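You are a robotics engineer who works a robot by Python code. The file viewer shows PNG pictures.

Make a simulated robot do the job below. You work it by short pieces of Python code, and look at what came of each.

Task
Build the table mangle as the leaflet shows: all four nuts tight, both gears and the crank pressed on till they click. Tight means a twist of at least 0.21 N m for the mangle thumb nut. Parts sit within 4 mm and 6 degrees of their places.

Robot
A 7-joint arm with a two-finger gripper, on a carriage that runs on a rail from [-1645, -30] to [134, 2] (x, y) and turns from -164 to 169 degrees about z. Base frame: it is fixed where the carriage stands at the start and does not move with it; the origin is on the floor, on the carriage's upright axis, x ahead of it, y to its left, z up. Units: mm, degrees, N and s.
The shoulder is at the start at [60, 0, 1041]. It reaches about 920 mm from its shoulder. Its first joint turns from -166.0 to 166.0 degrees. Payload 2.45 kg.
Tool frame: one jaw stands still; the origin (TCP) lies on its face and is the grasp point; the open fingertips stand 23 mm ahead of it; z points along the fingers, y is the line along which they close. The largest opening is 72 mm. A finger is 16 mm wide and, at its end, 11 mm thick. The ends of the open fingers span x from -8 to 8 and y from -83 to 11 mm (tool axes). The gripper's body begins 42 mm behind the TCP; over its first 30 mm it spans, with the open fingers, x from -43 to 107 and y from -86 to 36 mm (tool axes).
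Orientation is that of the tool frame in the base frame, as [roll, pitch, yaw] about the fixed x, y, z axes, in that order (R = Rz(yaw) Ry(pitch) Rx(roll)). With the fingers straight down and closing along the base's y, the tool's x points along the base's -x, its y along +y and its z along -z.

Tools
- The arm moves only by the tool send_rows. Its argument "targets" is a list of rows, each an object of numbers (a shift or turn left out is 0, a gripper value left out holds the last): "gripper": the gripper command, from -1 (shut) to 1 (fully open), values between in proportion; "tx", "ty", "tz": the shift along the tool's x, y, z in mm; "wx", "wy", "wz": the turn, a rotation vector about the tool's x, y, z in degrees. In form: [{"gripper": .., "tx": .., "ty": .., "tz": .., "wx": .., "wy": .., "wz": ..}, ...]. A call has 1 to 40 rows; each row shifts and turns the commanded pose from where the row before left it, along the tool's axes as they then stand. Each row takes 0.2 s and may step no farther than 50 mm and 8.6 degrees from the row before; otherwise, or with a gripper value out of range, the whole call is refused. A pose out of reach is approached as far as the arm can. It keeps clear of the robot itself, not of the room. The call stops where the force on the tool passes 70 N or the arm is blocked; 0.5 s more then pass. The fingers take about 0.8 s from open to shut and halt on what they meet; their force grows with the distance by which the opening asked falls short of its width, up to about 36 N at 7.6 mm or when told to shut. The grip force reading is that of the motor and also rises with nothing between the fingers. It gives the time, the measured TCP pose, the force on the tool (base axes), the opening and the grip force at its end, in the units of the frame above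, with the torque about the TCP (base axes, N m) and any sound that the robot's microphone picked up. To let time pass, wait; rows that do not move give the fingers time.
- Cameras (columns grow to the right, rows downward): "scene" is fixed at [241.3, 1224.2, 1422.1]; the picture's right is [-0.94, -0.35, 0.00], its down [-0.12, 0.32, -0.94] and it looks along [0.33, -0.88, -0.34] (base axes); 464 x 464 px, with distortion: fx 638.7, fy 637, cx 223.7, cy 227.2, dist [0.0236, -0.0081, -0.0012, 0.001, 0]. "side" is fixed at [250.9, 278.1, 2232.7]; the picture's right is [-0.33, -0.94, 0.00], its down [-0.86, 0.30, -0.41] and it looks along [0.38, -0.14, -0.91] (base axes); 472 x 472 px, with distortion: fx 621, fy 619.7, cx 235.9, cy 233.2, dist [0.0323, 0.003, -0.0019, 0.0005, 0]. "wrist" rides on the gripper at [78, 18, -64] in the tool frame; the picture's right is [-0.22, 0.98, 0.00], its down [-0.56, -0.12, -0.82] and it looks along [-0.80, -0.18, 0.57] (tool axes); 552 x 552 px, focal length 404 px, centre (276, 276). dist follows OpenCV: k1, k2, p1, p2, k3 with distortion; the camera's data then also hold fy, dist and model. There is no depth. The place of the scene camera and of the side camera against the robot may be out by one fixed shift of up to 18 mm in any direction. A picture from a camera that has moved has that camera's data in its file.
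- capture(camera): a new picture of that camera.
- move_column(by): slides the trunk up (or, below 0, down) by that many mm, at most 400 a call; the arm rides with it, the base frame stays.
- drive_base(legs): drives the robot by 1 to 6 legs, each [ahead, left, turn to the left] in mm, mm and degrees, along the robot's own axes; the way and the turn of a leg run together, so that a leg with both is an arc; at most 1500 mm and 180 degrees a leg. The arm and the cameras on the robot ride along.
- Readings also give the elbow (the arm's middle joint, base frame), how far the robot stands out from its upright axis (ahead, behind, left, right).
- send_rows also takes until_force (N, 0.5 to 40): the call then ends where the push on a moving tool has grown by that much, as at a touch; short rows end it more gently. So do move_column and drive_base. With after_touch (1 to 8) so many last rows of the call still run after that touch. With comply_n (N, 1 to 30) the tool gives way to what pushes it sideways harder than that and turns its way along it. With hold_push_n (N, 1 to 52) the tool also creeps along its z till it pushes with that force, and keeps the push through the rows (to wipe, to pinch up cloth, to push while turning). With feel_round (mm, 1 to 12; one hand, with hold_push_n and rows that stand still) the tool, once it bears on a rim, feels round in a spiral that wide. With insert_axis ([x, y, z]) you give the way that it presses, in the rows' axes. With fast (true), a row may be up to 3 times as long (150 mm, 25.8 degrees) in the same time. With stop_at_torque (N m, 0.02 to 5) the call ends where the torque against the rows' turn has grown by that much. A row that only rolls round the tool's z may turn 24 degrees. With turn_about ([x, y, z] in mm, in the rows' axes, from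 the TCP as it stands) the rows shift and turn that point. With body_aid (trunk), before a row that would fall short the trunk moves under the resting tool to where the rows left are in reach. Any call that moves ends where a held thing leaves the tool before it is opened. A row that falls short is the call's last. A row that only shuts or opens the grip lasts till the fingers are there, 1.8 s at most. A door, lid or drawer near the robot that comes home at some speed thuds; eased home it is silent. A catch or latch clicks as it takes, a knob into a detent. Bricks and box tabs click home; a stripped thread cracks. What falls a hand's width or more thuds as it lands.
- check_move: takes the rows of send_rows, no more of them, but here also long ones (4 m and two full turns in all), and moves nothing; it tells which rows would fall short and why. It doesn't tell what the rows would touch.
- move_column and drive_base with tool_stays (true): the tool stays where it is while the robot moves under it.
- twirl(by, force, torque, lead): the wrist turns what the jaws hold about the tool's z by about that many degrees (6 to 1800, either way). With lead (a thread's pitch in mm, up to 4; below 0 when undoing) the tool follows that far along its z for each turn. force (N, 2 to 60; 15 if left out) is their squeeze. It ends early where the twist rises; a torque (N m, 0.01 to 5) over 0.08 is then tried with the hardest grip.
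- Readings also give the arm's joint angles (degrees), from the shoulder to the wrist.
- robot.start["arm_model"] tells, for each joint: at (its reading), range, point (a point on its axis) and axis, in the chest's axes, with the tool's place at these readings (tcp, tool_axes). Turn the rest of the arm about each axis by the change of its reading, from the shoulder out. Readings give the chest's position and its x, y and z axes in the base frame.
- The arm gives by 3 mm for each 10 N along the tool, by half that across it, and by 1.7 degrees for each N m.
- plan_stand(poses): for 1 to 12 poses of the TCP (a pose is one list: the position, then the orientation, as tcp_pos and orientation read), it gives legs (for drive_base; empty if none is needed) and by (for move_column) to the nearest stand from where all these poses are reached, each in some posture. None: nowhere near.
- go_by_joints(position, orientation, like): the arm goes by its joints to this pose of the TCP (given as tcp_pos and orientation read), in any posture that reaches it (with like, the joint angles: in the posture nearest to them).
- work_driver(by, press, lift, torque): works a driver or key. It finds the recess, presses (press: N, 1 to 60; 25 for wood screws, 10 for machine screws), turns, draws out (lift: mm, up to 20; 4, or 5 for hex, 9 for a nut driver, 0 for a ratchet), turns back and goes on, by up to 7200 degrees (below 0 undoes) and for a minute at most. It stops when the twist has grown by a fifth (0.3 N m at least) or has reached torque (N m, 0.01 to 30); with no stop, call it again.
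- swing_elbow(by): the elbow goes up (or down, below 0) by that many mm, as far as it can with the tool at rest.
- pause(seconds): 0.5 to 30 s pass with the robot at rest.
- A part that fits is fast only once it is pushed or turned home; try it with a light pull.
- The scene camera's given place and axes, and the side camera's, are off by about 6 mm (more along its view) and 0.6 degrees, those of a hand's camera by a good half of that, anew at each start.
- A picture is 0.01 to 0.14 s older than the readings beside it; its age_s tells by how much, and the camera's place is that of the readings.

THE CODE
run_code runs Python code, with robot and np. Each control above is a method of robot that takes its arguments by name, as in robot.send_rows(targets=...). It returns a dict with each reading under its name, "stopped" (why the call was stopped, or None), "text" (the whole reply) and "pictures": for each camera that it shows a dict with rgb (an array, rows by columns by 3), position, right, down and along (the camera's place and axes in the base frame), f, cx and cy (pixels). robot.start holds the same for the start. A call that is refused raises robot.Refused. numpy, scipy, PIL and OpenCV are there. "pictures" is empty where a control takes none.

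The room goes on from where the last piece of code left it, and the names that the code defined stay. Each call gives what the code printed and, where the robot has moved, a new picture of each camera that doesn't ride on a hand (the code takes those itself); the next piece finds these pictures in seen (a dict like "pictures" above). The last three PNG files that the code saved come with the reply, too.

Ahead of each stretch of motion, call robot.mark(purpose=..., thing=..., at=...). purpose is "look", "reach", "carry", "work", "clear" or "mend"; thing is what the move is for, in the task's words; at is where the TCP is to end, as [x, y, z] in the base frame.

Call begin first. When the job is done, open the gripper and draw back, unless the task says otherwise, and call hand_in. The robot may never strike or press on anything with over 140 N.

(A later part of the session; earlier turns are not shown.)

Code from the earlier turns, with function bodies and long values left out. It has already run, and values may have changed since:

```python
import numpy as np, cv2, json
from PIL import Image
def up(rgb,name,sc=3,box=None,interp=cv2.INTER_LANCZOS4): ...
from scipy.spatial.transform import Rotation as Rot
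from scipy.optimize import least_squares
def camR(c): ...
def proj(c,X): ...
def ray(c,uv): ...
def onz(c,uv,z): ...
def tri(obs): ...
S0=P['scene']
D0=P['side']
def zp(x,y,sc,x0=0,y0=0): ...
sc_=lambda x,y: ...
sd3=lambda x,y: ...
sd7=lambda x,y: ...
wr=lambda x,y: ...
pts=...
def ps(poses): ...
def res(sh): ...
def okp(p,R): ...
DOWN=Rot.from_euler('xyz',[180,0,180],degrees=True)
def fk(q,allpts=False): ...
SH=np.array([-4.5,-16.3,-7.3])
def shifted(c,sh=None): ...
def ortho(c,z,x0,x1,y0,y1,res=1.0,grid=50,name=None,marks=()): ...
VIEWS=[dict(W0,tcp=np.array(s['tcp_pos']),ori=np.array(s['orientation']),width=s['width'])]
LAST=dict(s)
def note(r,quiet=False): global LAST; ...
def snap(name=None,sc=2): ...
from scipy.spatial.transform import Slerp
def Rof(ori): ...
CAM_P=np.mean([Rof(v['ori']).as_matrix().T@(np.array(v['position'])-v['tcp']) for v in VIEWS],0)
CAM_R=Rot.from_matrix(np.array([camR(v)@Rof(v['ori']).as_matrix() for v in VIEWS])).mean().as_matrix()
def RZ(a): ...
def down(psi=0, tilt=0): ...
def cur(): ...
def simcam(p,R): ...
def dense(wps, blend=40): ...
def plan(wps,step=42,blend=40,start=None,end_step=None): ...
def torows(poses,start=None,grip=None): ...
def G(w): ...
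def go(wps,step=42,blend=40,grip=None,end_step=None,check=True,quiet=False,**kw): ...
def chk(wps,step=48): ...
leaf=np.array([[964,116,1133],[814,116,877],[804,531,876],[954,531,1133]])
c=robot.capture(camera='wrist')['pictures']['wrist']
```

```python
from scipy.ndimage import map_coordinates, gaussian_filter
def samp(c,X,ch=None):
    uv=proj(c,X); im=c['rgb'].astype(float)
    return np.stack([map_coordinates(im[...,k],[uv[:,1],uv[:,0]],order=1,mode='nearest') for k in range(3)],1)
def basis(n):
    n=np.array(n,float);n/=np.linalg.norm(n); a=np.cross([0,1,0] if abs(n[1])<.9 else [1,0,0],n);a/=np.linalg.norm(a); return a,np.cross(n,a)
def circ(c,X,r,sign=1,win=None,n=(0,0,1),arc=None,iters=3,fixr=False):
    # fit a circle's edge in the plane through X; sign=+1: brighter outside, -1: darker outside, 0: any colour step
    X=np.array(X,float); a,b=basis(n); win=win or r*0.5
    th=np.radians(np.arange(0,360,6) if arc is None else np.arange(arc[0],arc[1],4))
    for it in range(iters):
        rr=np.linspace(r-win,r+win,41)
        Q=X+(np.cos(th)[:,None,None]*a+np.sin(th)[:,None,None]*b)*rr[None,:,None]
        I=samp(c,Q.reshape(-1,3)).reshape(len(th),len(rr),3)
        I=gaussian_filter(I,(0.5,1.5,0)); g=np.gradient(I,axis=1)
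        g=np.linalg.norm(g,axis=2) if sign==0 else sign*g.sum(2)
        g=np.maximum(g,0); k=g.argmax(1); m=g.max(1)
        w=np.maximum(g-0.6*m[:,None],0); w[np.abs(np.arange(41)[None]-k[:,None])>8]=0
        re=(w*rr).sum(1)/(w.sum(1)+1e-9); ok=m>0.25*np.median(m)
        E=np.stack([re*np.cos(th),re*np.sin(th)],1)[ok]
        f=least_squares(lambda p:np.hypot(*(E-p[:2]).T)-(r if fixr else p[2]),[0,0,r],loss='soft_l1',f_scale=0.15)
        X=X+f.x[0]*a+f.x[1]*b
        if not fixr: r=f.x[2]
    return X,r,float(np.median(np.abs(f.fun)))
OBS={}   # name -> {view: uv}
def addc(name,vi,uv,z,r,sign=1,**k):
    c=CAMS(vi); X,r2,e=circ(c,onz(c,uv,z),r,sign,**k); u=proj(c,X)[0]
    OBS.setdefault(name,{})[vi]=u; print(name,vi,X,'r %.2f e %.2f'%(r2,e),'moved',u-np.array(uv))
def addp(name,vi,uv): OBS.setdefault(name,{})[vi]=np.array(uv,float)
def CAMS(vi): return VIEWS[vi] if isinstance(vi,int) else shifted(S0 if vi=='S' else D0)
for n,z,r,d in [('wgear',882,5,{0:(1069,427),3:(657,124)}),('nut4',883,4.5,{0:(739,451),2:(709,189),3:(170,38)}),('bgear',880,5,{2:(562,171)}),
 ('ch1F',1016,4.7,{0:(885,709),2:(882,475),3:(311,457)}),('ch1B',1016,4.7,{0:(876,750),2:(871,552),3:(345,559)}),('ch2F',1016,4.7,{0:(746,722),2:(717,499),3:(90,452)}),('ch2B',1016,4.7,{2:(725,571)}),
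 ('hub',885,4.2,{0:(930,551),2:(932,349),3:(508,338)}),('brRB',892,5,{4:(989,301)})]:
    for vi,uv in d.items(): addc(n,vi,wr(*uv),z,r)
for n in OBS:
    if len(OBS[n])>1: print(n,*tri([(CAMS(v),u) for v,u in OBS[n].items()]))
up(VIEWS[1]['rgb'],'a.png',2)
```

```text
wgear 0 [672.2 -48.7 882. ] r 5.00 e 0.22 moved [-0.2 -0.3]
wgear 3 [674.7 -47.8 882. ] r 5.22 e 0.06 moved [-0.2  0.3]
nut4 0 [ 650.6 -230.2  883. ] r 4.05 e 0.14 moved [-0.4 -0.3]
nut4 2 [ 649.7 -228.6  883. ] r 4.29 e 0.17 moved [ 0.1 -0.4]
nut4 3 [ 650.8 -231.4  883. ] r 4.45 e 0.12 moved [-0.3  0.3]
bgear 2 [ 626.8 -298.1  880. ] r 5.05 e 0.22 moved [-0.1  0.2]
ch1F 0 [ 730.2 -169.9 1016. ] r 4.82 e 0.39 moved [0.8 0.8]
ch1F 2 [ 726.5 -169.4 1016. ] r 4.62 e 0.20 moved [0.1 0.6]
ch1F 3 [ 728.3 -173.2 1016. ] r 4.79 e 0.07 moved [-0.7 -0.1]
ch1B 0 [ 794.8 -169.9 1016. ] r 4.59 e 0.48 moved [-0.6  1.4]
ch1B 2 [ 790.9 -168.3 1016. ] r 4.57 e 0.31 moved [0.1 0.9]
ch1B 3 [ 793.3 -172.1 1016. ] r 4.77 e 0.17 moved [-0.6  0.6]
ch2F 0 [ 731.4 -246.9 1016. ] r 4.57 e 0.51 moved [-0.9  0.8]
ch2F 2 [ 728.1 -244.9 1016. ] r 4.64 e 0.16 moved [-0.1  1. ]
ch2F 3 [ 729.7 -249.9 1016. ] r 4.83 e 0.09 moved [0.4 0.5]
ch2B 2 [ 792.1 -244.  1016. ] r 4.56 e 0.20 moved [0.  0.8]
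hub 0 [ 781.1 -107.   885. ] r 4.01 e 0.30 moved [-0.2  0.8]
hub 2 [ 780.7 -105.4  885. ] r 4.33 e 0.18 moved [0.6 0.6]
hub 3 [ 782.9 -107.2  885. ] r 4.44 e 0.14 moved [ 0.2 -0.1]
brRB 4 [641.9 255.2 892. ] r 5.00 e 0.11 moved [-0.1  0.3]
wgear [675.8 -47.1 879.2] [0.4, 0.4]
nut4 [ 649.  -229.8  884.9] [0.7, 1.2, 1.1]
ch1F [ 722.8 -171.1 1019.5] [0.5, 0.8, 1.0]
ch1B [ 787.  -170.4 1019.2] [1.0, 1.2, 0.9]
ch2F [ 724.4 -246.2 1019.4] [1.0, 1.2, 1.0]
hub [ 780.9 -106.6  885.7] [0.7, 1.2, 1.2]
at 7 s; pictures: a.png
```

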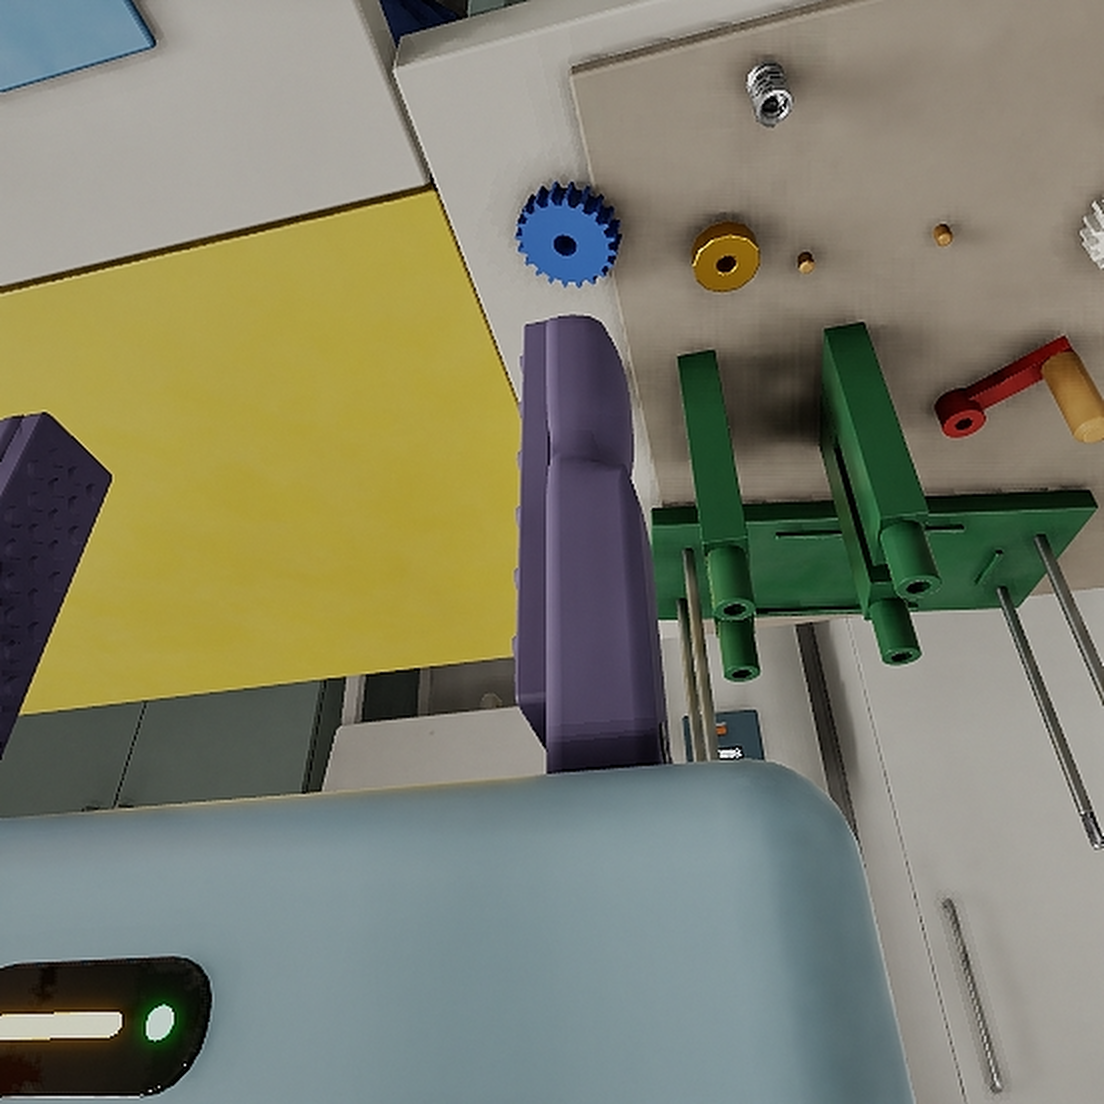

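```python
CAM_P=np.mean([Rof(v['ori']).as_matrix().T@(np.array(v['position'])-v['tcp']) for v in VIEWS],0)
CAM_R=Rot.from_matrix(np.array([camR(v)@Rof(v['ori']).as_matrix() for v in VIEWS])).mean().as_matrix()
print(CAM_P.round(2).tolist(),CAM_R.round(4).tolist())
def toolcam(rgb=None,P_=None,R_=None):
    C=CAM_R if R_ is None else R_
    return dict(position=CAM_P if P_ is None else P_,right=C[0],down=C[1],along=C[2],f=403.8,cx=276.,cy=276.,rgb=rgb)
def show(c,name,box=None,sc=3,pts=(),lines=(),gamma=1.0,ticks=True,ret=False):
    rgb=c['rgb']; H,W=rgb.shape[:2]
    if box is None: box=(0,0,W,H)
    box=[int(max(0,box[0])),int(max(0,box[1])),int(min(W,box[2])),int(min(H,box[3]))]
    im=rgb[box[1]:box[3],box[0]:box[2]]
    if gamma!=1: im=(255*(im/255.)**gamma).astype(np.uint8)
    im=np.ascontiguousarray(cv2.resize(im,None,fx=sc,fy=sc,interpolation=cv2.INTER_CUBIC))
    T=lambda uv:((np.array(uv)-box[:2]+0.5)*sc-0.5)
    for L in lines:
        q=T(proj(c,L)); 
        if np.abs(q).max()<2e4: cv2.polylines(im,[np.round(q*8).astype(np.int32)],False,(255,0,255),1,cv2.LINE_AA,3)
    for X in pts:
        q=T(proj(c,X)[0]); cv2.drawMarker(im,(int(round(q[0])),int(round(q[1]))),(0,255,255),cv2.MARKER_CROSS,12,1)
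    if ticks:
        st=10 if sc>=5 else 20 if sc>=3 else 50
        for u in range((box[0]//st+1)*st,box[2],st):
            x=int(round(T((u,0))[0])); cv2.line(im,(x,0),(x,8),(255,255,0),1); cv2.putText(im,str(u),(x-12,20),0,0.4,(255,255,0),1)
        for v in range((box[1]//st+1)*st,box[3],st):
            y=int(round(T((0,v))[1])); cv2.line(im,(0,y),(8,y),(255,255,0),1); cv2.putText(im,str(v),(10,y+4),0,0.4,(255,255,0),1)
    if name: Image.fromarray(im).save(name)
    if ret: return im
def pad(y,z0=-25): return [[8,y,z0],[8,y,23],[-8,y,23],[-8,y,z0]]
show(toolcam(VIEWS[4]['rgb']),'a.png',(30,140,350,420),5,lines=[pad(0),pad(-40)],pts=[[0,0,0]],gamma=0.7)
show(toolcam(VIEWS[2]['rgb']),'b.png',(0,140,350,420),4,lines=[pad(0),pad(-72)],gamma=0.7)
```

```text
[78.12, 17.39, -64.58] [[-0.2185, 0.9758, 0.0001], [-0.5603, -0.1254, -0.8187], [-0.7989, -0.179, 0.5742]]
at 7 s; pictures: a.png, b.png
```

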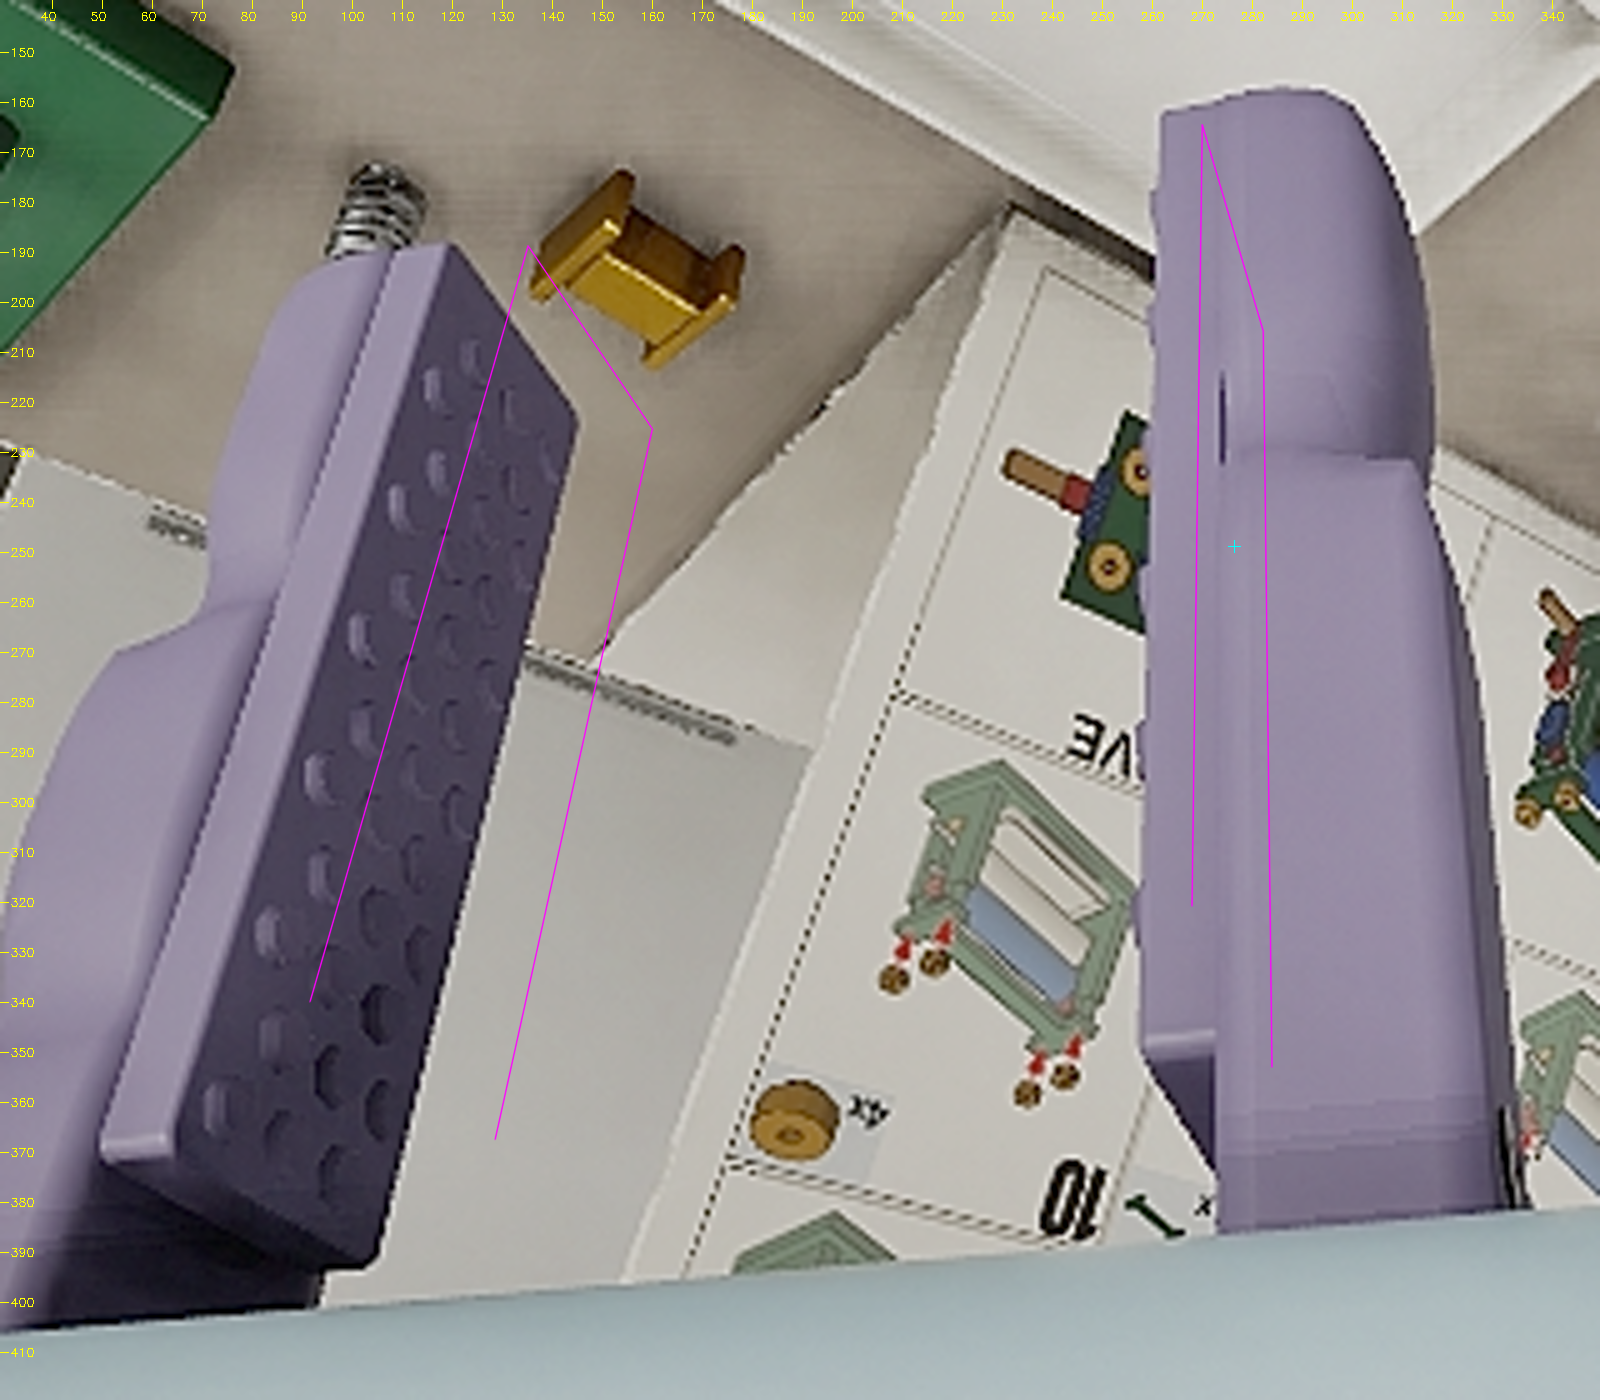

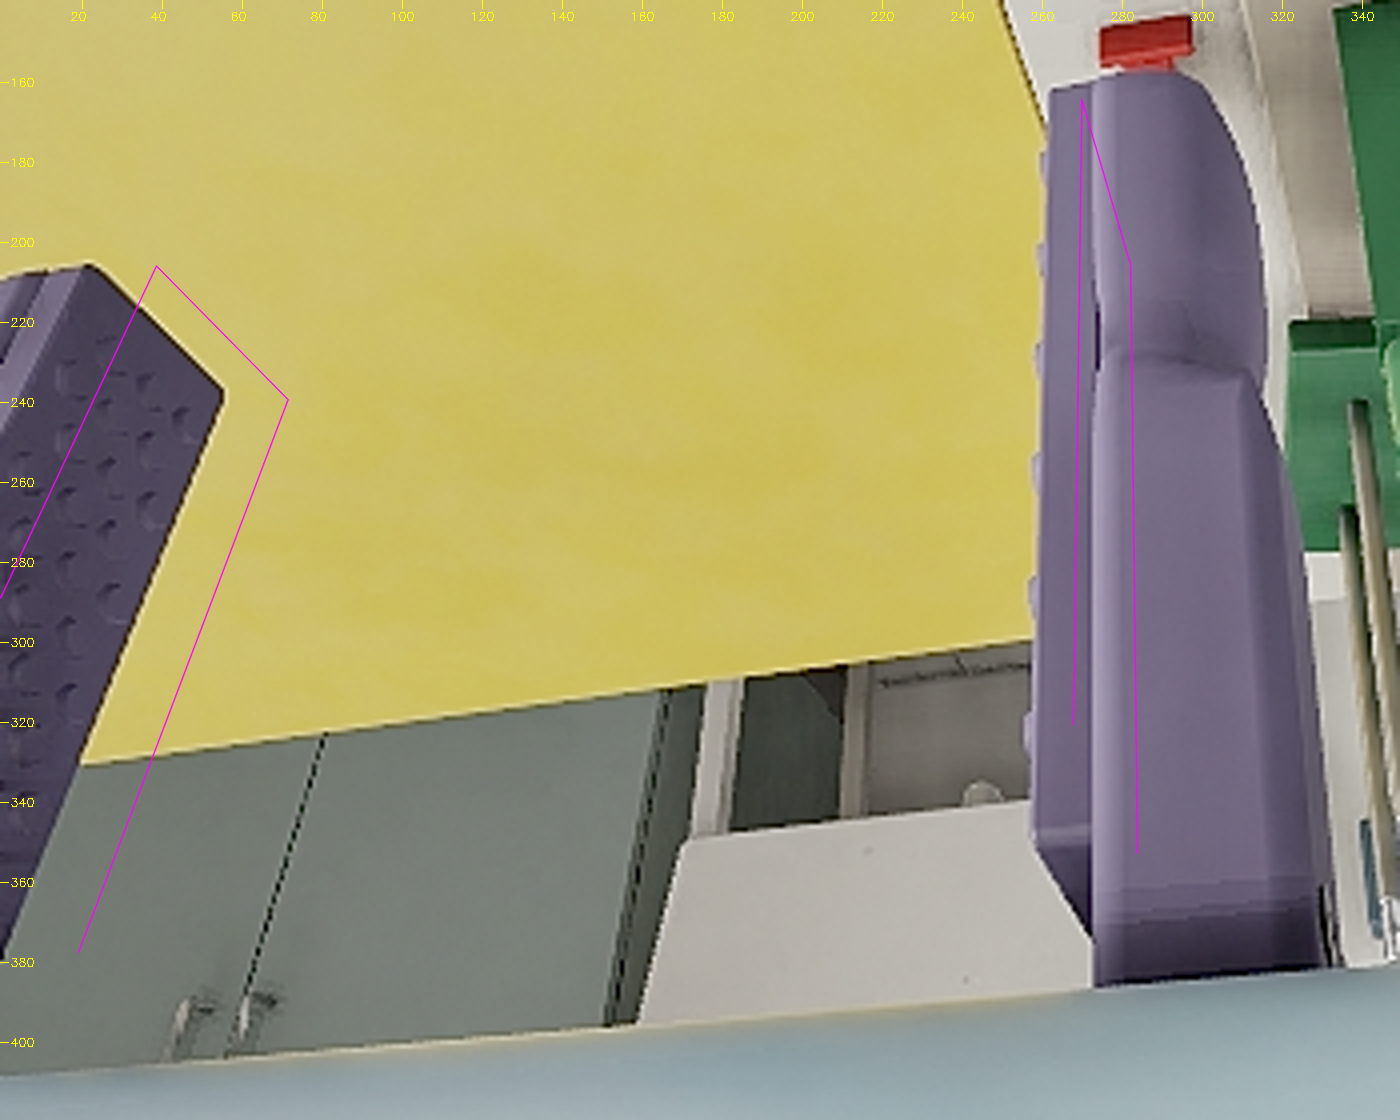

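```python
def montage(items,name,half=14,sc=10,cols=5,gamma=0.7):
    tiles=[]
    for lab,c,uv in items:
        u,v=int(round(uv[0])),int(round(uv[1]))
        big=cv2.copyMakeBorder(c['rgb'],half+50,half+50,half+50,half+50,cv2.BORDER_CONSTANT)
        im=big[v+50:v+50+2*half+1,u+50:u+50+2*half+1]
        im=(255*(im/255.)**gamma).astype(np.uint8)
        im=np.ascontiguousarray(cv2.resize(im,None,fx=sc,fy=sc,interpolation=cv2.INTER_CUBIC))
        q=(np.array(uv)-[u-half,v-half]+0.5)*sc-0.5; x,y=int(round(q[0])),int(round(q[1]))
        for k in range(-10,11,2):
            if k: 
                cv2.circle(im,(x+k*sc,y),1,(255,255,0),-1); cv2.circle(im,(x,y+k*sc),1,(255,255,0),-1)
        cv2.circle(im,(x,y),2,(255,0,255),-1)
        cv2.putText(im,lab,(3,14),0,0.5,(255,0,0),1); im[:1]=255; im[:,:1]=255
        tiles.append(im)
    while len(tiles)%cols: tiles.append(np.zeros_like(tiles[0]))
    Image.fromarray(np.vstack([np.hstack(tiles[i:i+cols]) for i in range(0,len(tiles),cols)])).save(name)
man={'baseFLtop':{0:(1044,609),1:(1096,507),2:(1061,436),3:(667,471),4:(143,326)},
 'baseFLbot':{0:(1038,593),1:(1090,491),2:(1056,423),3:(666,453),4:(153,306)},
 'rodLBtop':{0:(1042,891),1:(1098,845),2:(1061,747)},'rodLFtop':{0:(1086,870)},'rodRFtop':{2:(706,719)},'rodRBtop':{2:(699,756)},
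 'red1peg':{3:(923,136),4:(579,21)},'leaffr':{3:(925,403),4:(477,386)},'matFR':{0:(624,328),1:(571,72),2:(568,7)},'nutpicL':{3:(986,488),4:(503,505)},'pic10':{3:(950,704),4:(376,732)},'peg1':{0:(909,430),1:(943,238),2:(909,164),3:(443,82)}}
it=[(f'{n} {vi}',VIEWS[vi],wr(*uv)) for n,d in man.items() for vi,uv in d.items()]
montage(it,'a.png',cols=6)
```

```text
at 7 s; pictures: a.png
```

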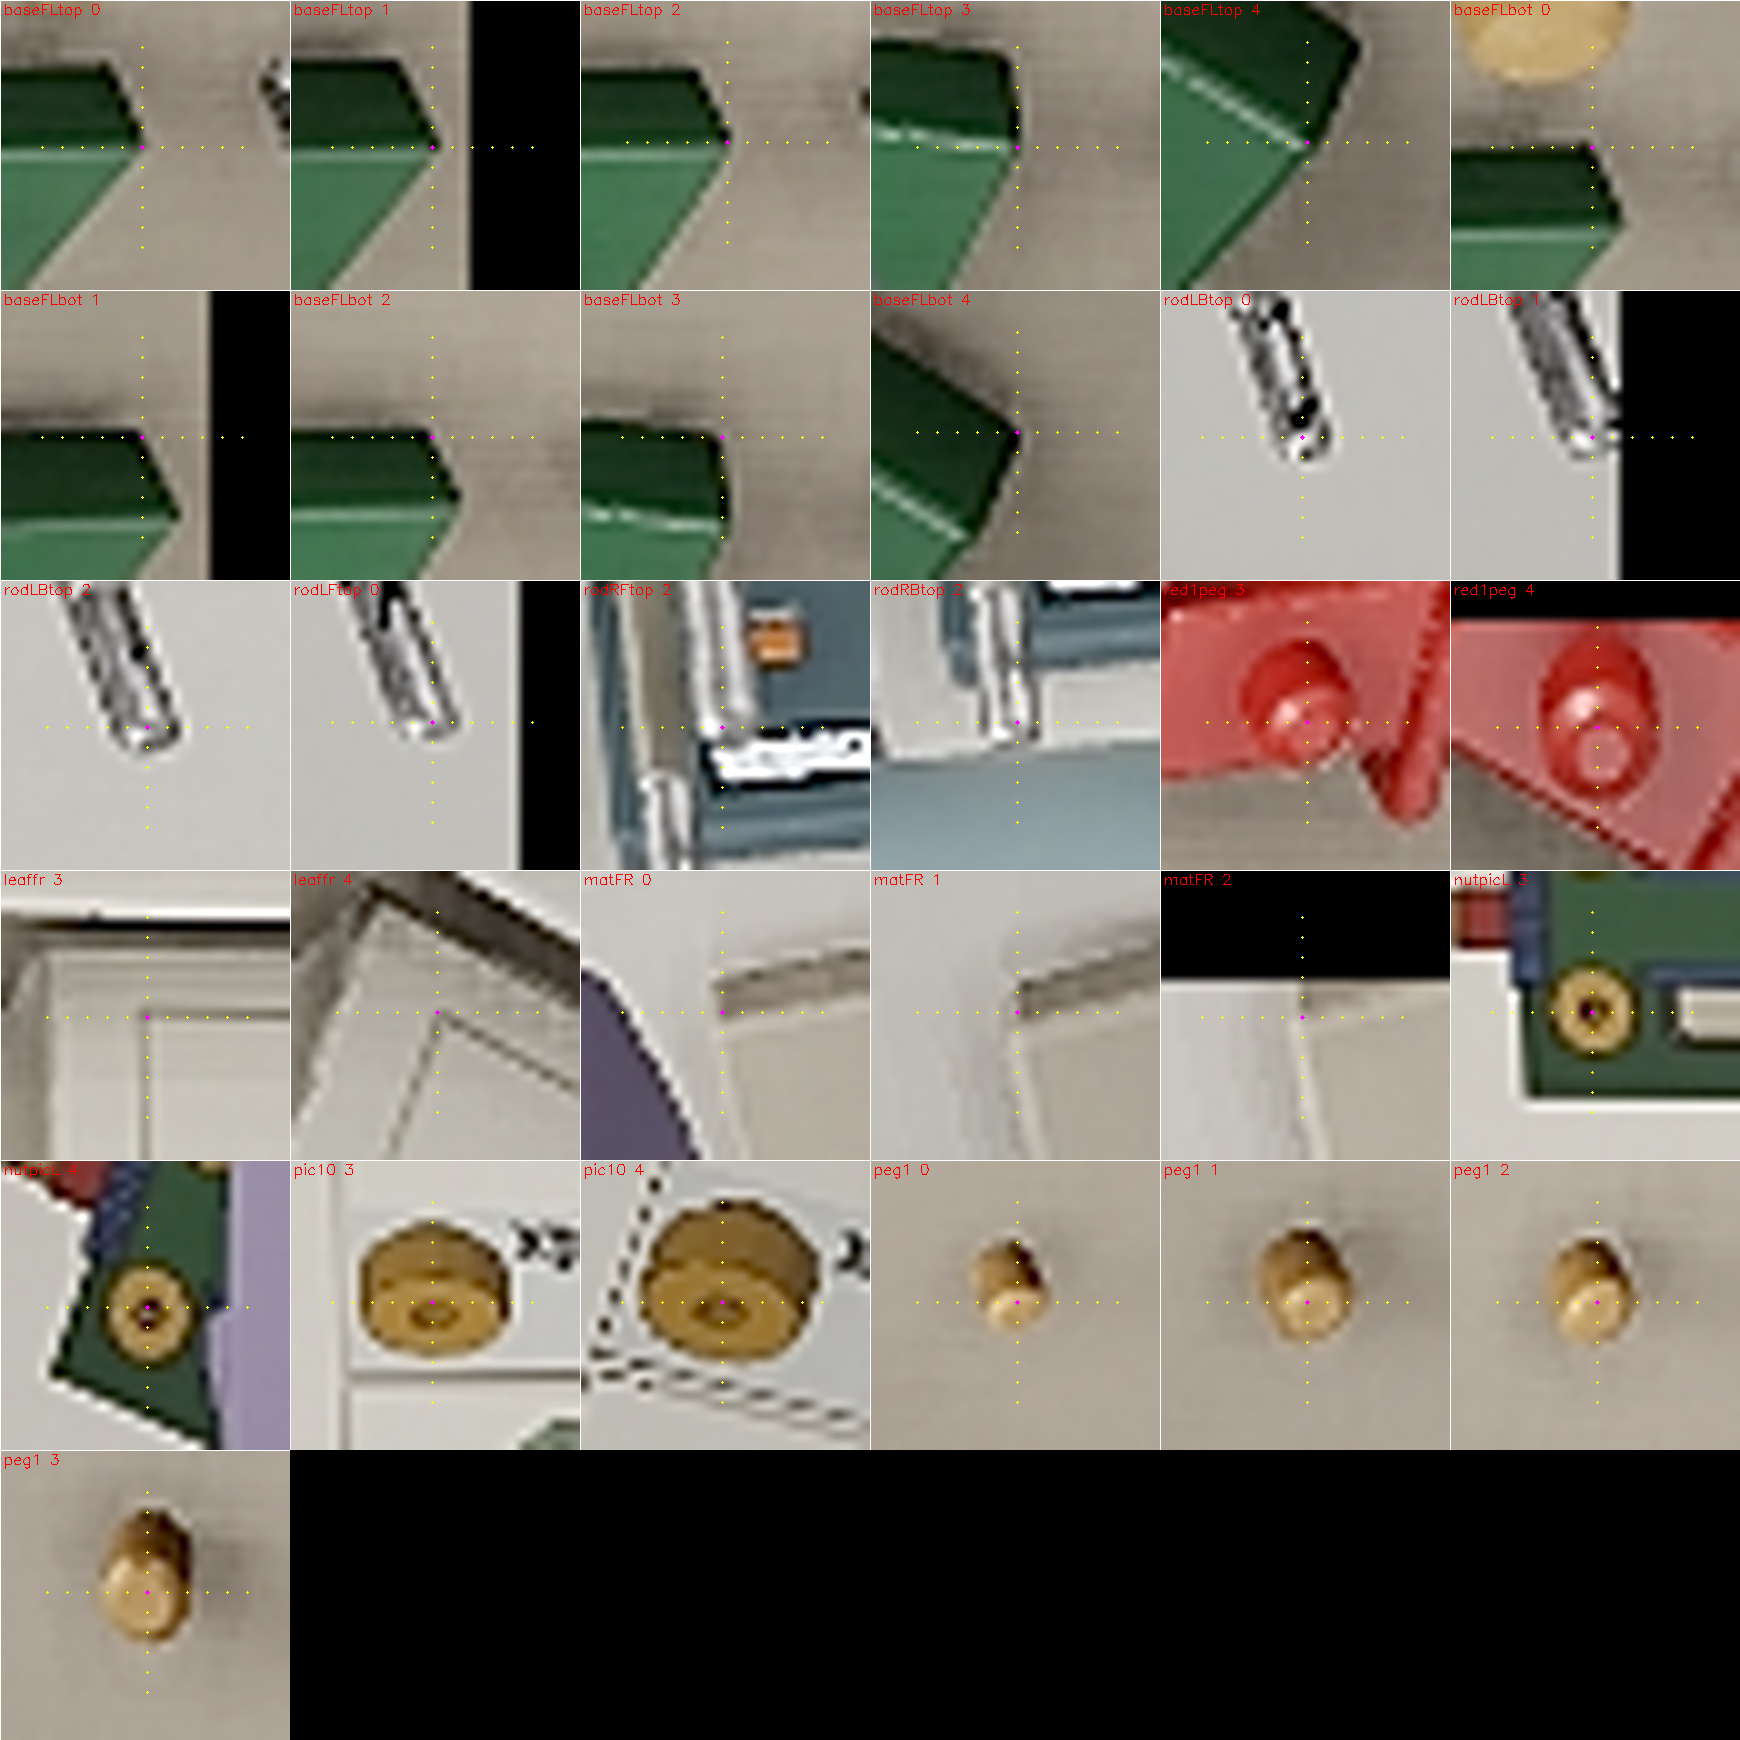

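```python
cor={('baseFLtop',0):(0,0.5),('baseFLtop',1):(0.5,0.5),('baseFLtop',2):(0.2,1),('baseFLtop',3):(0,0.2),('baseFLtop',4):(0,0.5),('baseFLbot',1):(-0.2,-0.5),('baseFLbot',2):(-0.5,-0.7),('baseFLbot',3):(-0.2,-0.3),('baseFLbot',4):(0.4,0),
('rodLBtop',0):(0.3,1),('rodLBtop',1):(0,1),('rodLBtop',2):(0.4,1.2),('rodLFtop',0):(0,0.7),('rodRFtop',2):(0.3,0),('rodRBtop',2):(-0.3,1),('red1peg',3):(-0.5,0.8),('red1peg',4):(0.3,2.6),('leaffr',3):(-0.3,-0.3),('leaffr',4):(0.2,0.2),('matFR',0):(-0.3,1),('matFR',1):(0,1),
('nutpicL',3):(0.2,-0.2),('nutpicL',4):(0.2,0.5),('pic10',3):(0.2,1.3),('pic10',4):(-0.5,1),('peg1',0):(-0.3,0.7),('peg1',1):(0.2,0.5),('peg1',2):(-0.3,1),('peg1',3):(-0.5,0.8)}
for n,d in man.items():
    for vi,uv in d.items():
        if (n,vi)!=('matFR',2): addp(n,vi,np.array(wr(*uv))+cor.get((n,vi),(0,0)))
for n,z,r,d in [('nut4',884,4.3,{1:(726,264)}),('bgear',880,5,{1:(565,245)}),('ch1F',1017,4.7,{1:(918,587)}),('ch1B',1017,4.7,{1:(901,657)}),('ch2F',1017,4.7,{1:(734,609)}),('ch2B',1017,4.7,{1:(740,675)}),('hub',885,4.2,{1:(963,425)})]:
    for vi,uv in d.items(): addc(n,vi,wr(*uv),z,r)
alias={'rodLB_top':'rodLBtop','rodLF_top':'rodLFtop','rodRF_top':'rodRFtop','rodRB_top':'rodRBtop','crankhub':'hub'}
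for k,o in pts.items():
    if k in('crankhandle','peg2','rodLF_bot','rodRF_bot','rodRB_bot'): continue
    n=alias.get(k,k); addp(n,'S',o[0][1]); addp(n,'D',o[1][1])
addp('bgear','D',sd7(1322,1087)); addp('baseFLbot','D',sd7(250,724)); addp('red1peg','D',sd7(290,1305))
FING=[((8,0,23),0,(261.7,161.7)),((8,-39.9,23),1,(119.7,188.0)),((-8,-39.9,23),1,(145.7,223.5)),((8,-72.1,23),1,(22.3,205.3)),((-8,-72.1,23),1,(55.8,238))]
def toolpose(v):
    # mean of the two noisy readings of the tool's pose
    Rc=Rot.from_matrix(camR(v).T@CAM_R); R=Rot.concatenate([Rc,Rof(v['ori'])]).mean()
    return (np.array(v['position'])-Rc.apply(CAM_P)+v['tcp'])/2,R
CAL=dict(P=CAM_P.copy(),R=CAM_R.copy(),view={},fix={'S':shifted(S0),'D':shifted(D0)},X={})
def mkcam(p,R,P_,R_,rgb=None):
    Rm=R.as_matrix(); C=R_@Rm.T
    return dict(position=p+Rm@P_,right=C[0],down=C[1],along=C[2],f=403.8,cx=276.,cy=276.,rgb=rgb,tp=p,tR=R)
def CAMS(vi):
    if not isinstance(vi,(int,np.integer)): return CAL['fix'][vi]
    if vi<0: vi+=len(VIEWS)
    p,R=toolpose(VIEWS[vi]); d=CAL['view'].get(vi,np.zeros(6))
    return mkcam(p+d[:3],Rot.from_rotvec(np.radians(d[3:]))*R,CAL['P'],CAL['R'],VIEWS[vi]['rgb'])
def BA(verbose=True,sp=0.45,sr=0.08,extra=None):
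    names=[n for n in OBS if len(OBS[n])>1]
    vs=sorted({v for n in names for v in OBS[n] if not isinstance(v,str)})
    tp={v:toolpose(VIEWS[v]) for v in vs}
    X0=np.array([tri([(CAMS(v),u) for v,u in OBS[n].items()])[0] for n in names])
    nv=len(vs); o=25
    by={v:[(i,OBS[n][v]) for i,n in enumerate(names) if v in OBS[n]] for v in vs+['S','D']}
    by={v:(np.array([i for i,_ in l]),np.array([u for _,u in l])) for v,l in by.items() if l}
    def cams(x):
        P_=CAM_P+x[:3]; R_=CAM_R@Rot.from_rotvec(np.radians(x[3:6])).as_matrix().T; cs={}
        for j,(k,c0) in enumerate((('S',S0),('D',D0))):
            d=x[9+6*j:15+6*j]; C=camR(c0)@Rot.from_rotvec(np.radians(d[3:])).as_matrix().T
            cs[k]=dict(c0,position=np.array(c0['position'])+x[6:9]+d[:3],right=C[0],down=C[1],along=C[2])
        for j,v in enumerate(vs):
            d=x[o+6*j:o+6*j+6]; cs[v]=mkcam(tp[v][0]+d[:3],Rot.from_rotvec(np.radians(d[3:]))*tp[v][1],P_,R_)
        return P_,R_,cs
    def f(x,parts=False):
        P_,R_,cs=cams(x); X=x[o+6*nv:].reshape(-1,3); r=[];pp={}
        for v,(ii,uu) in by.items():
            e=proj(cs[v],X[ii])-uu; pp[v]=e; e=e/0.4; r.append((e/(1+(e/2)**2)**.25).ravel())
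        tc=toolcam(None,P_,R_)
        F=np.array([[p[0]*(1+x[21]/8),p[1]+(x[23] if m==0 else -x[24]),p[2]+x[22]] for p,m,_ in FING])
        pp['F']=proj(tc,F)-np.array([u for *_,u in FING]); r.append(pp['F'].ravel()/0.5)
        r+=[x[:3]/2.5,x[3:6]/0.3,x[6:9]/12,x[9:12]/4,x[12:15]/0.5,x[15:18]/4,x[18:21]/0.5,[x[21]/0.4,x[22]/0.5,(x[23]-0.7)/0.7,(x[24]-1)/0.8]]
        d=x[o:o+6*nv].reshape(-1,6); r+=[d[:,:3].ravel()/sp,d[:,3:].ravel()/sr]
        if extra: r.append(extra(dict(zip(names,X))))
        return pp if parts else np.concatenate(r)
    x0=np.r_[np.zeros(6),SH,np.zeros(o-9+6*nv),X0.ravel()]
    sol=least_squares(f,x0,method='lm' ); x=sol.x
    P_,R_,cs=cams(x); CAL.update(P=P_,R=R_,fix={k:cs[k] for k in 'SD'},view={v:x[o+6*j:o+6*j+6] for j,v in enumerate(vs)},X=dict(zip(names,x[o+6*nv:].reshape(-1,3))))
    sd=np.sqrt(np.diag(np.linalg.inv(sol.jac.T@sol.jac)))
    print('cost',round(sol.cost*2,1),'dof',len(sol.fun)-len(x),'mount',x[:6].round(2).tolist(),'sd',sd[:6].round(2).tolist(),'fing',x[21:25].round(2).tolist())
    if verbose:
        print('shift',x[6:21].round(1))
        pp=f(x,True)
        for v in pp: print(v,'rms %.2f'%np.sqrt((pp[v]**2).mean()),CAL['view'][v].round(2).tolist() if v in CAL['view'] else '',[(names[i],e.round(1).tolist()) for i,e in zip(by[v][0],pp[v]) if np.abs(e).max()>1] if v!='F' else '')
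        for i,n in enumerate(names): print(n,CAL['X'][n],sd[o+6*nv+3*i:o+6*nv+3*i+3])
BA()
```

```text
nut4 1 [ 648.4 -230.   884. ] r 4.28 e 0.14 moved [-0.2 -0.1]
bgear 1 [ 626.  -299.3  880. ] r 5.05 e 0.28 moved [-0.2  0.2]
ch1F 1 [ 725.6 -170.3 1017. ] r 4.64 e 0.18 moved [-0.1  0.1]
ch1B 1 [ 789.9 -169.3 1017. ] r 4.69 e 0.24 moved [ 0.1 -0. ]
ch2F 1 [ 727.3 -246.1 1017. ] r 4.71 e 0.20 moved [0.1 0.3]
ch2B 1 [ 791.3 -245.2 1017. ] r 4.55 e 0.20 moved [ 0.7 -0.6]
hub 1 [ 780.1 -107.   885. ] r 4.34 e 0.13 moved [ 0.2 -0.5]
cost 64.8 dof 137 mount [-1.77, 2.49, 0.56, -0.12, -0.11, -0.1] sd [0.45, 0.56, 0.66, 0.1, 0.13, 0.09] fing [-0.26, -0.03, 0.93, 1.03]
shift [ 2.2 -3.3 -5.7  0.8  2.2  0.8 -0.1  0.3 -0.2 -0.6 -2.5 -1.4 -0.2  0.  -0.1]
0 rms 0.16 [0.02, 0.31, -0.15, 0.01, 0.03, 0.02] []
1 rms 0.17 [0.49, 0.15, -0.14, -0.0, -0.03, 0.01] []
2 rms 0.14 [-0.29, -0.57, 0.25, -0.07, -0.0, -0.04] []
3 rms 0.12 [-0.12, 0.26, 0.2, 0.05, -0.01, -0.03] []
4 rms 0.10 [-0.11, -0.14, -0.16, -0.01, 0.02, 0.04] []
S rms 0.28  [('hub', [1.1, 0.4])]
D rms 0.22  []
F rms 0.16  
wgear [675.5 -43.6 882. ] [1.1 0.7 1.3]
nut4 [ 651.  -226.   884.8] [1.  0.8 1.2]
bgear [ 631.2 -295.7  876.7] [1.6 0.9 2.5]
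ch1F [ 724.9 -167.5 1019.3] [1.  0.7 1. ]
ch1B [ 789.2 -166.4 1019.1] [1.3 0.8 1.1]
ch2F [ 726.4 -242.5 1019.2] [1.  0.8 1. ]
ch2B [ 791.3 -241.4 1018.5] [1.4 0.9 1.2]
hub [ 783.2 -102.5  885.8] [1.4 0.8 1.4]
brRB [640.5 259.7 890.6] [1.1 1.2 1.4]
baseFLtop [880.6  -7.  887. ] [1.9 0.9 1.6]
baseFLbot [880.3  -6.5 872.5] [1.8 0.9 1.6]
rodLBtop [ 968.   -44.8 1068.1] [1.8 1.  1.3]
rodLFtop [ 904.5  -34.4 1068.5] [1.6 1.  1.3]
rodRFtop [ 869.7 -261.8 1067.8] [1.6 1.  1.3]
rodRBtop [ 931.9 -271.1 1068.1] [1.9 1.1 1.4]
red1peg [670.3  59.4 893.3] [1.1 0.8 1.9]
leaffr [816.2 124.2 887.9] [3.7 2.4 4.2]
matFR [ 563.4 -278.7  869.4] [1.  0.8 1.5]
nutpicL [841.5 159.6 925.7] [5.6 4.  5.1]
pic10 [ 903.7  138.8 1027.2] [8.7 4.7 4.2]
peg1 [ 666.6 -128.8  875.5] [1.  0.7 1.3]
nut3 [610.7 -47.7 884.2] [1.2 1.3 1.7]
nut2 [588.7  36.4 885.7] [1.1 1.3 1.7]
nut1 [585.7  92.1 884.9] [1.2 1.3 1.7]
brLF [571.5 488.5 891.8] [1.6 1.8 2.1]
brLB [635.8 489.7 891. ] [1.6 1.8 2.1]
brRF [576.  259.1 891.9] [1.3 1.5 1.8]
matFL [548.4 535.8 866.9] [1.7 1.9 2.3]
wrL [691.4 505.7 891.5] [1.7 1.8 2.2]
wrR [694.7 216.2 892.4] [1.4 1.4 1.8]
brL [766.3 508.4 892.4] [1.9 1.9 2.2]
brR [769.9 234.4 892.9] [1.5 1.5 1.9]
leafTR [ 969.6  121.6 1133. ] [2.  1.6 1.8]
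leafBR [818.2 120.5 875.6] [1.7 1.4 1.9]
leafBL [810.9 536.6 872. ] [2.  1.9 2.3]
at 7 s; pictures: none, as the robot has not moved
```

```python
a=ortho(CAMS(4),889,690,830,-30,190,0.15,grid=10,name='a.png')
b=ortho(CAMS(3),889,690,830,-30,190,0.15,grid=10,name='b.png')
def gam(c,g=0.6): return dict(c,rgb=(255*(c['rgb']/255.)**g).astype(np.uint8))
ortho(gam(CAMS('D')),889,830,1020,-310,10,0.2,grid=20,name='c.png');
```

```text
at 7 s; pictures: a.png, b.png, c.png
```

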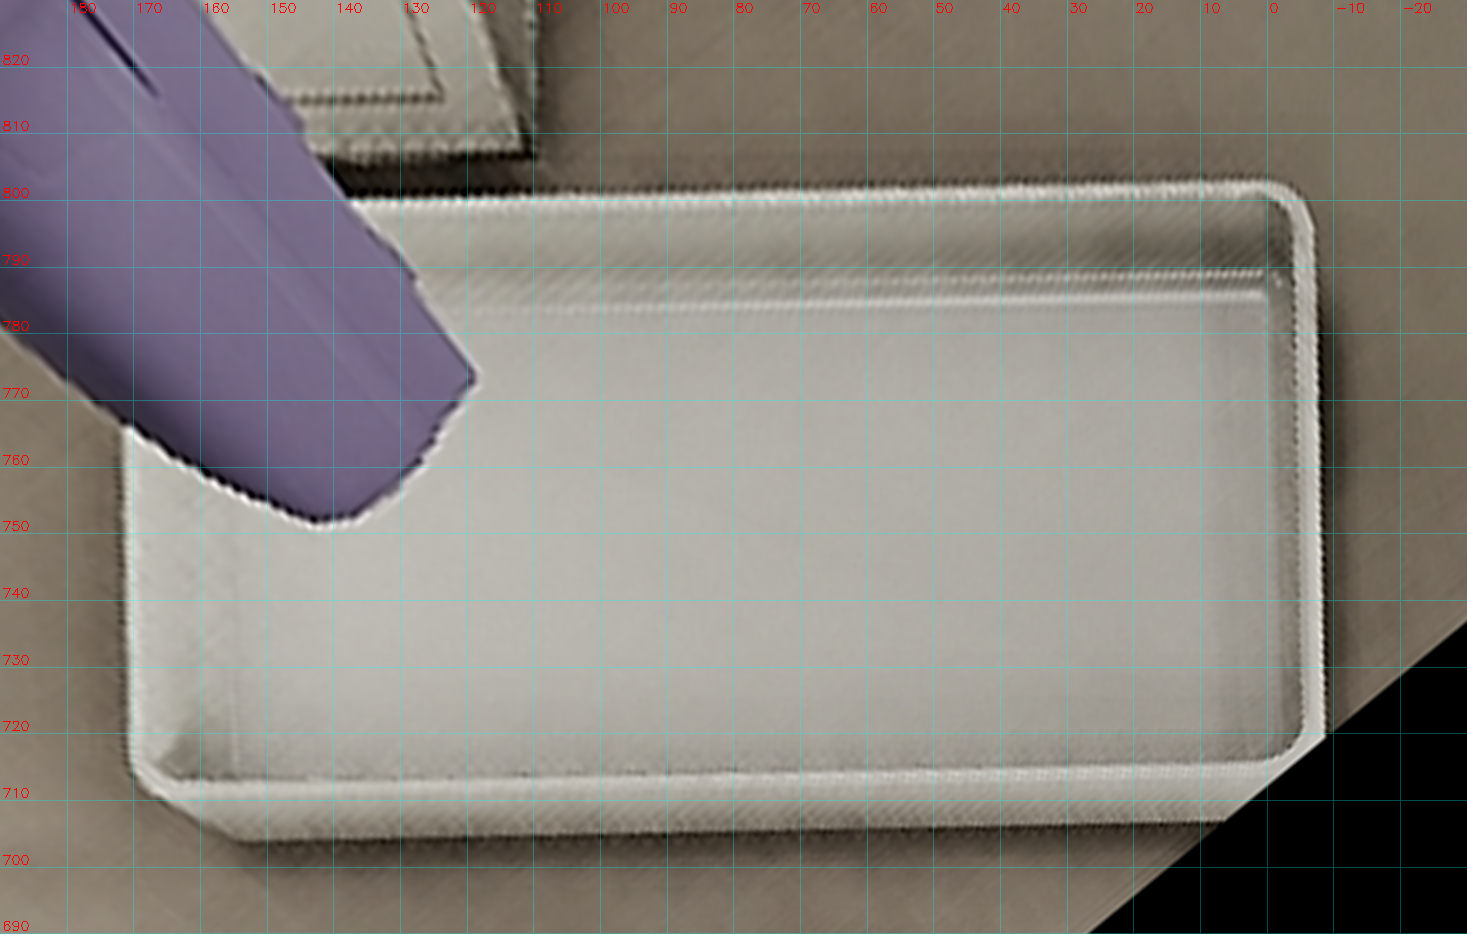

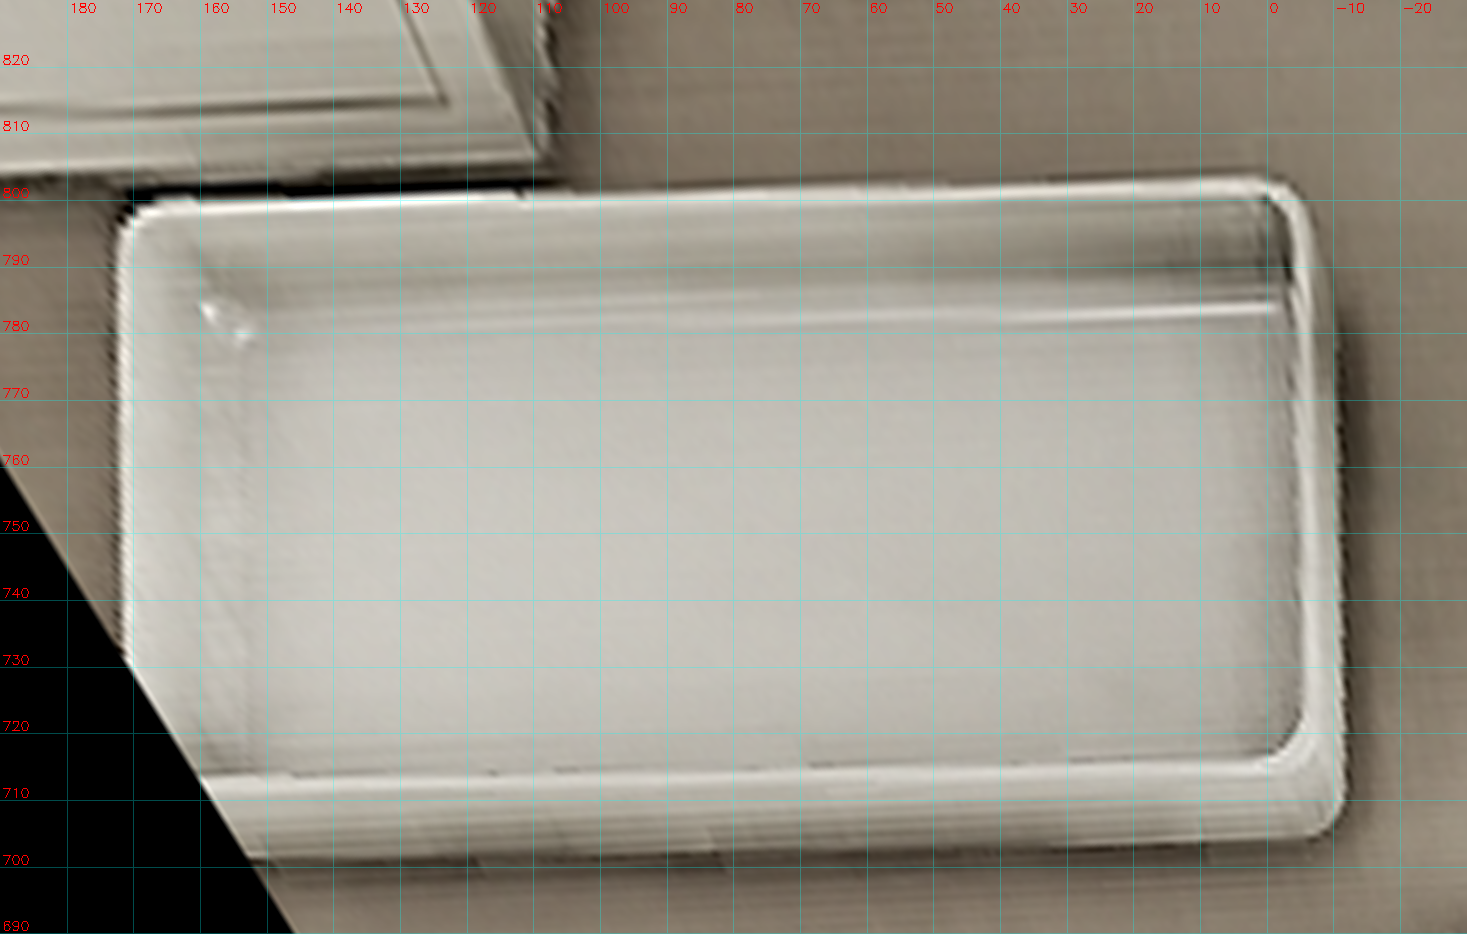

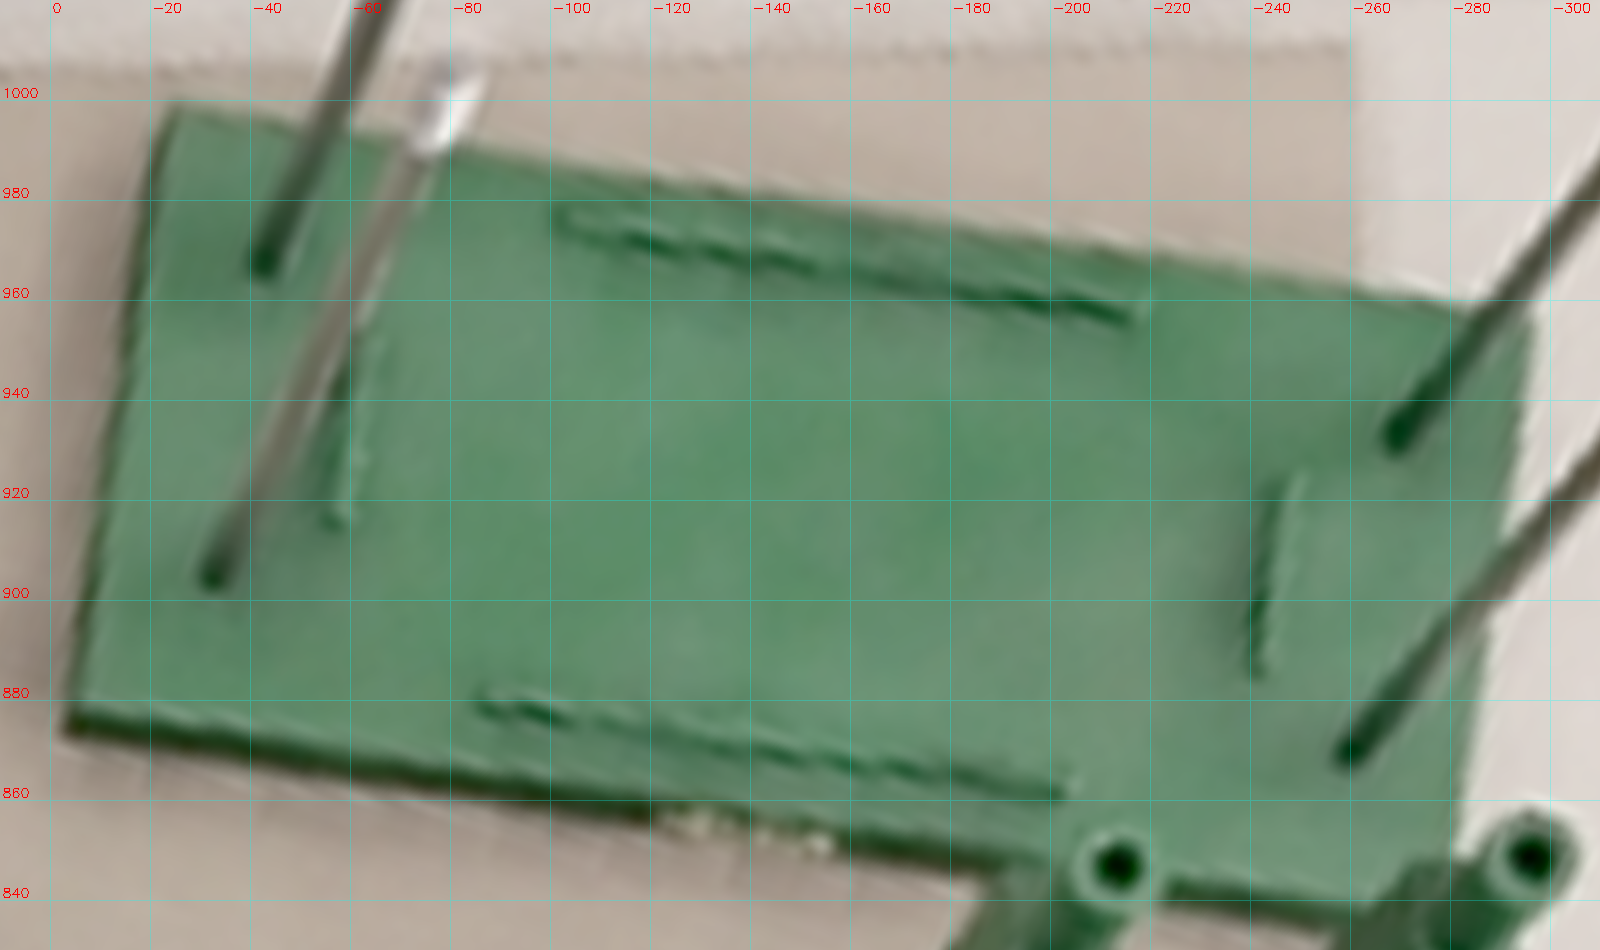

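```python
LOG=[]
def cur_meas(): return np.array(LAST['tcp_pos'],float),Rof(LAST['orientation'])
def best():
    c=robot.capture(camera='wrist')['pictures']['wrist']
    return toolpose(dict(c,tcp=np.array(LAST['tcp_pos']),ori=np.array(LAST['orientation'])))
def go(wps,step=42,blend=40,grip=None,end_step=None,check=True,quiet=False,start=None,**kw):
    st=start or best()
    rows=torows(plan(wps,step,blend,start=st,end_step=end_step),start=st,grip=grip)
    for i in range(0,len(rows),40):
        if check:
            t=robot.check_move(targets=rows[i:i+40])['text']
            if 'every row is in reach' not in t: print('NOT MOVED:',t); return None
        r=note(robot.send_rows(targets=rows[i:i+40],**kw),quiet)
        if r['stopped']: break
    p,R=best(); LOG.append((st,wps[-1],(p,R)))
    print('   at',p,'err',p-np.array(wps[-1][0]),np.round(np.degrees((R*wps[-1][1].inv()).as_rotvec()),2).tolist(),'rows',len(rows))
    return r
robot.mark(purpose='reach',thing='tray',at=[709.5,102,899])
go([((709.5,102,945),down(91.15))],grip=G(20)); snap('a.png')
```

```text
t 8.5 tcp [707.6, 104.7, 942.6] ori [-179.9, 0.1, -89.2] F [0.0, -0.3, 0.4] T [-0.02, -0.02, -0.01] w 20.0 gf 0.0 q [10.4, 48.4, 32.0, 100.5, -49.0, 48.6, -62.9] stop None
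   > joints allow a turn about the tool's z of: [360.0, -120.0]
   at [707.6 104.  943.5] err [-1.9  2.  -1.5] [0.18, -0.12, -0.26] rows 8
view 5
at 9 s; pictures: scene, side, a.png
```

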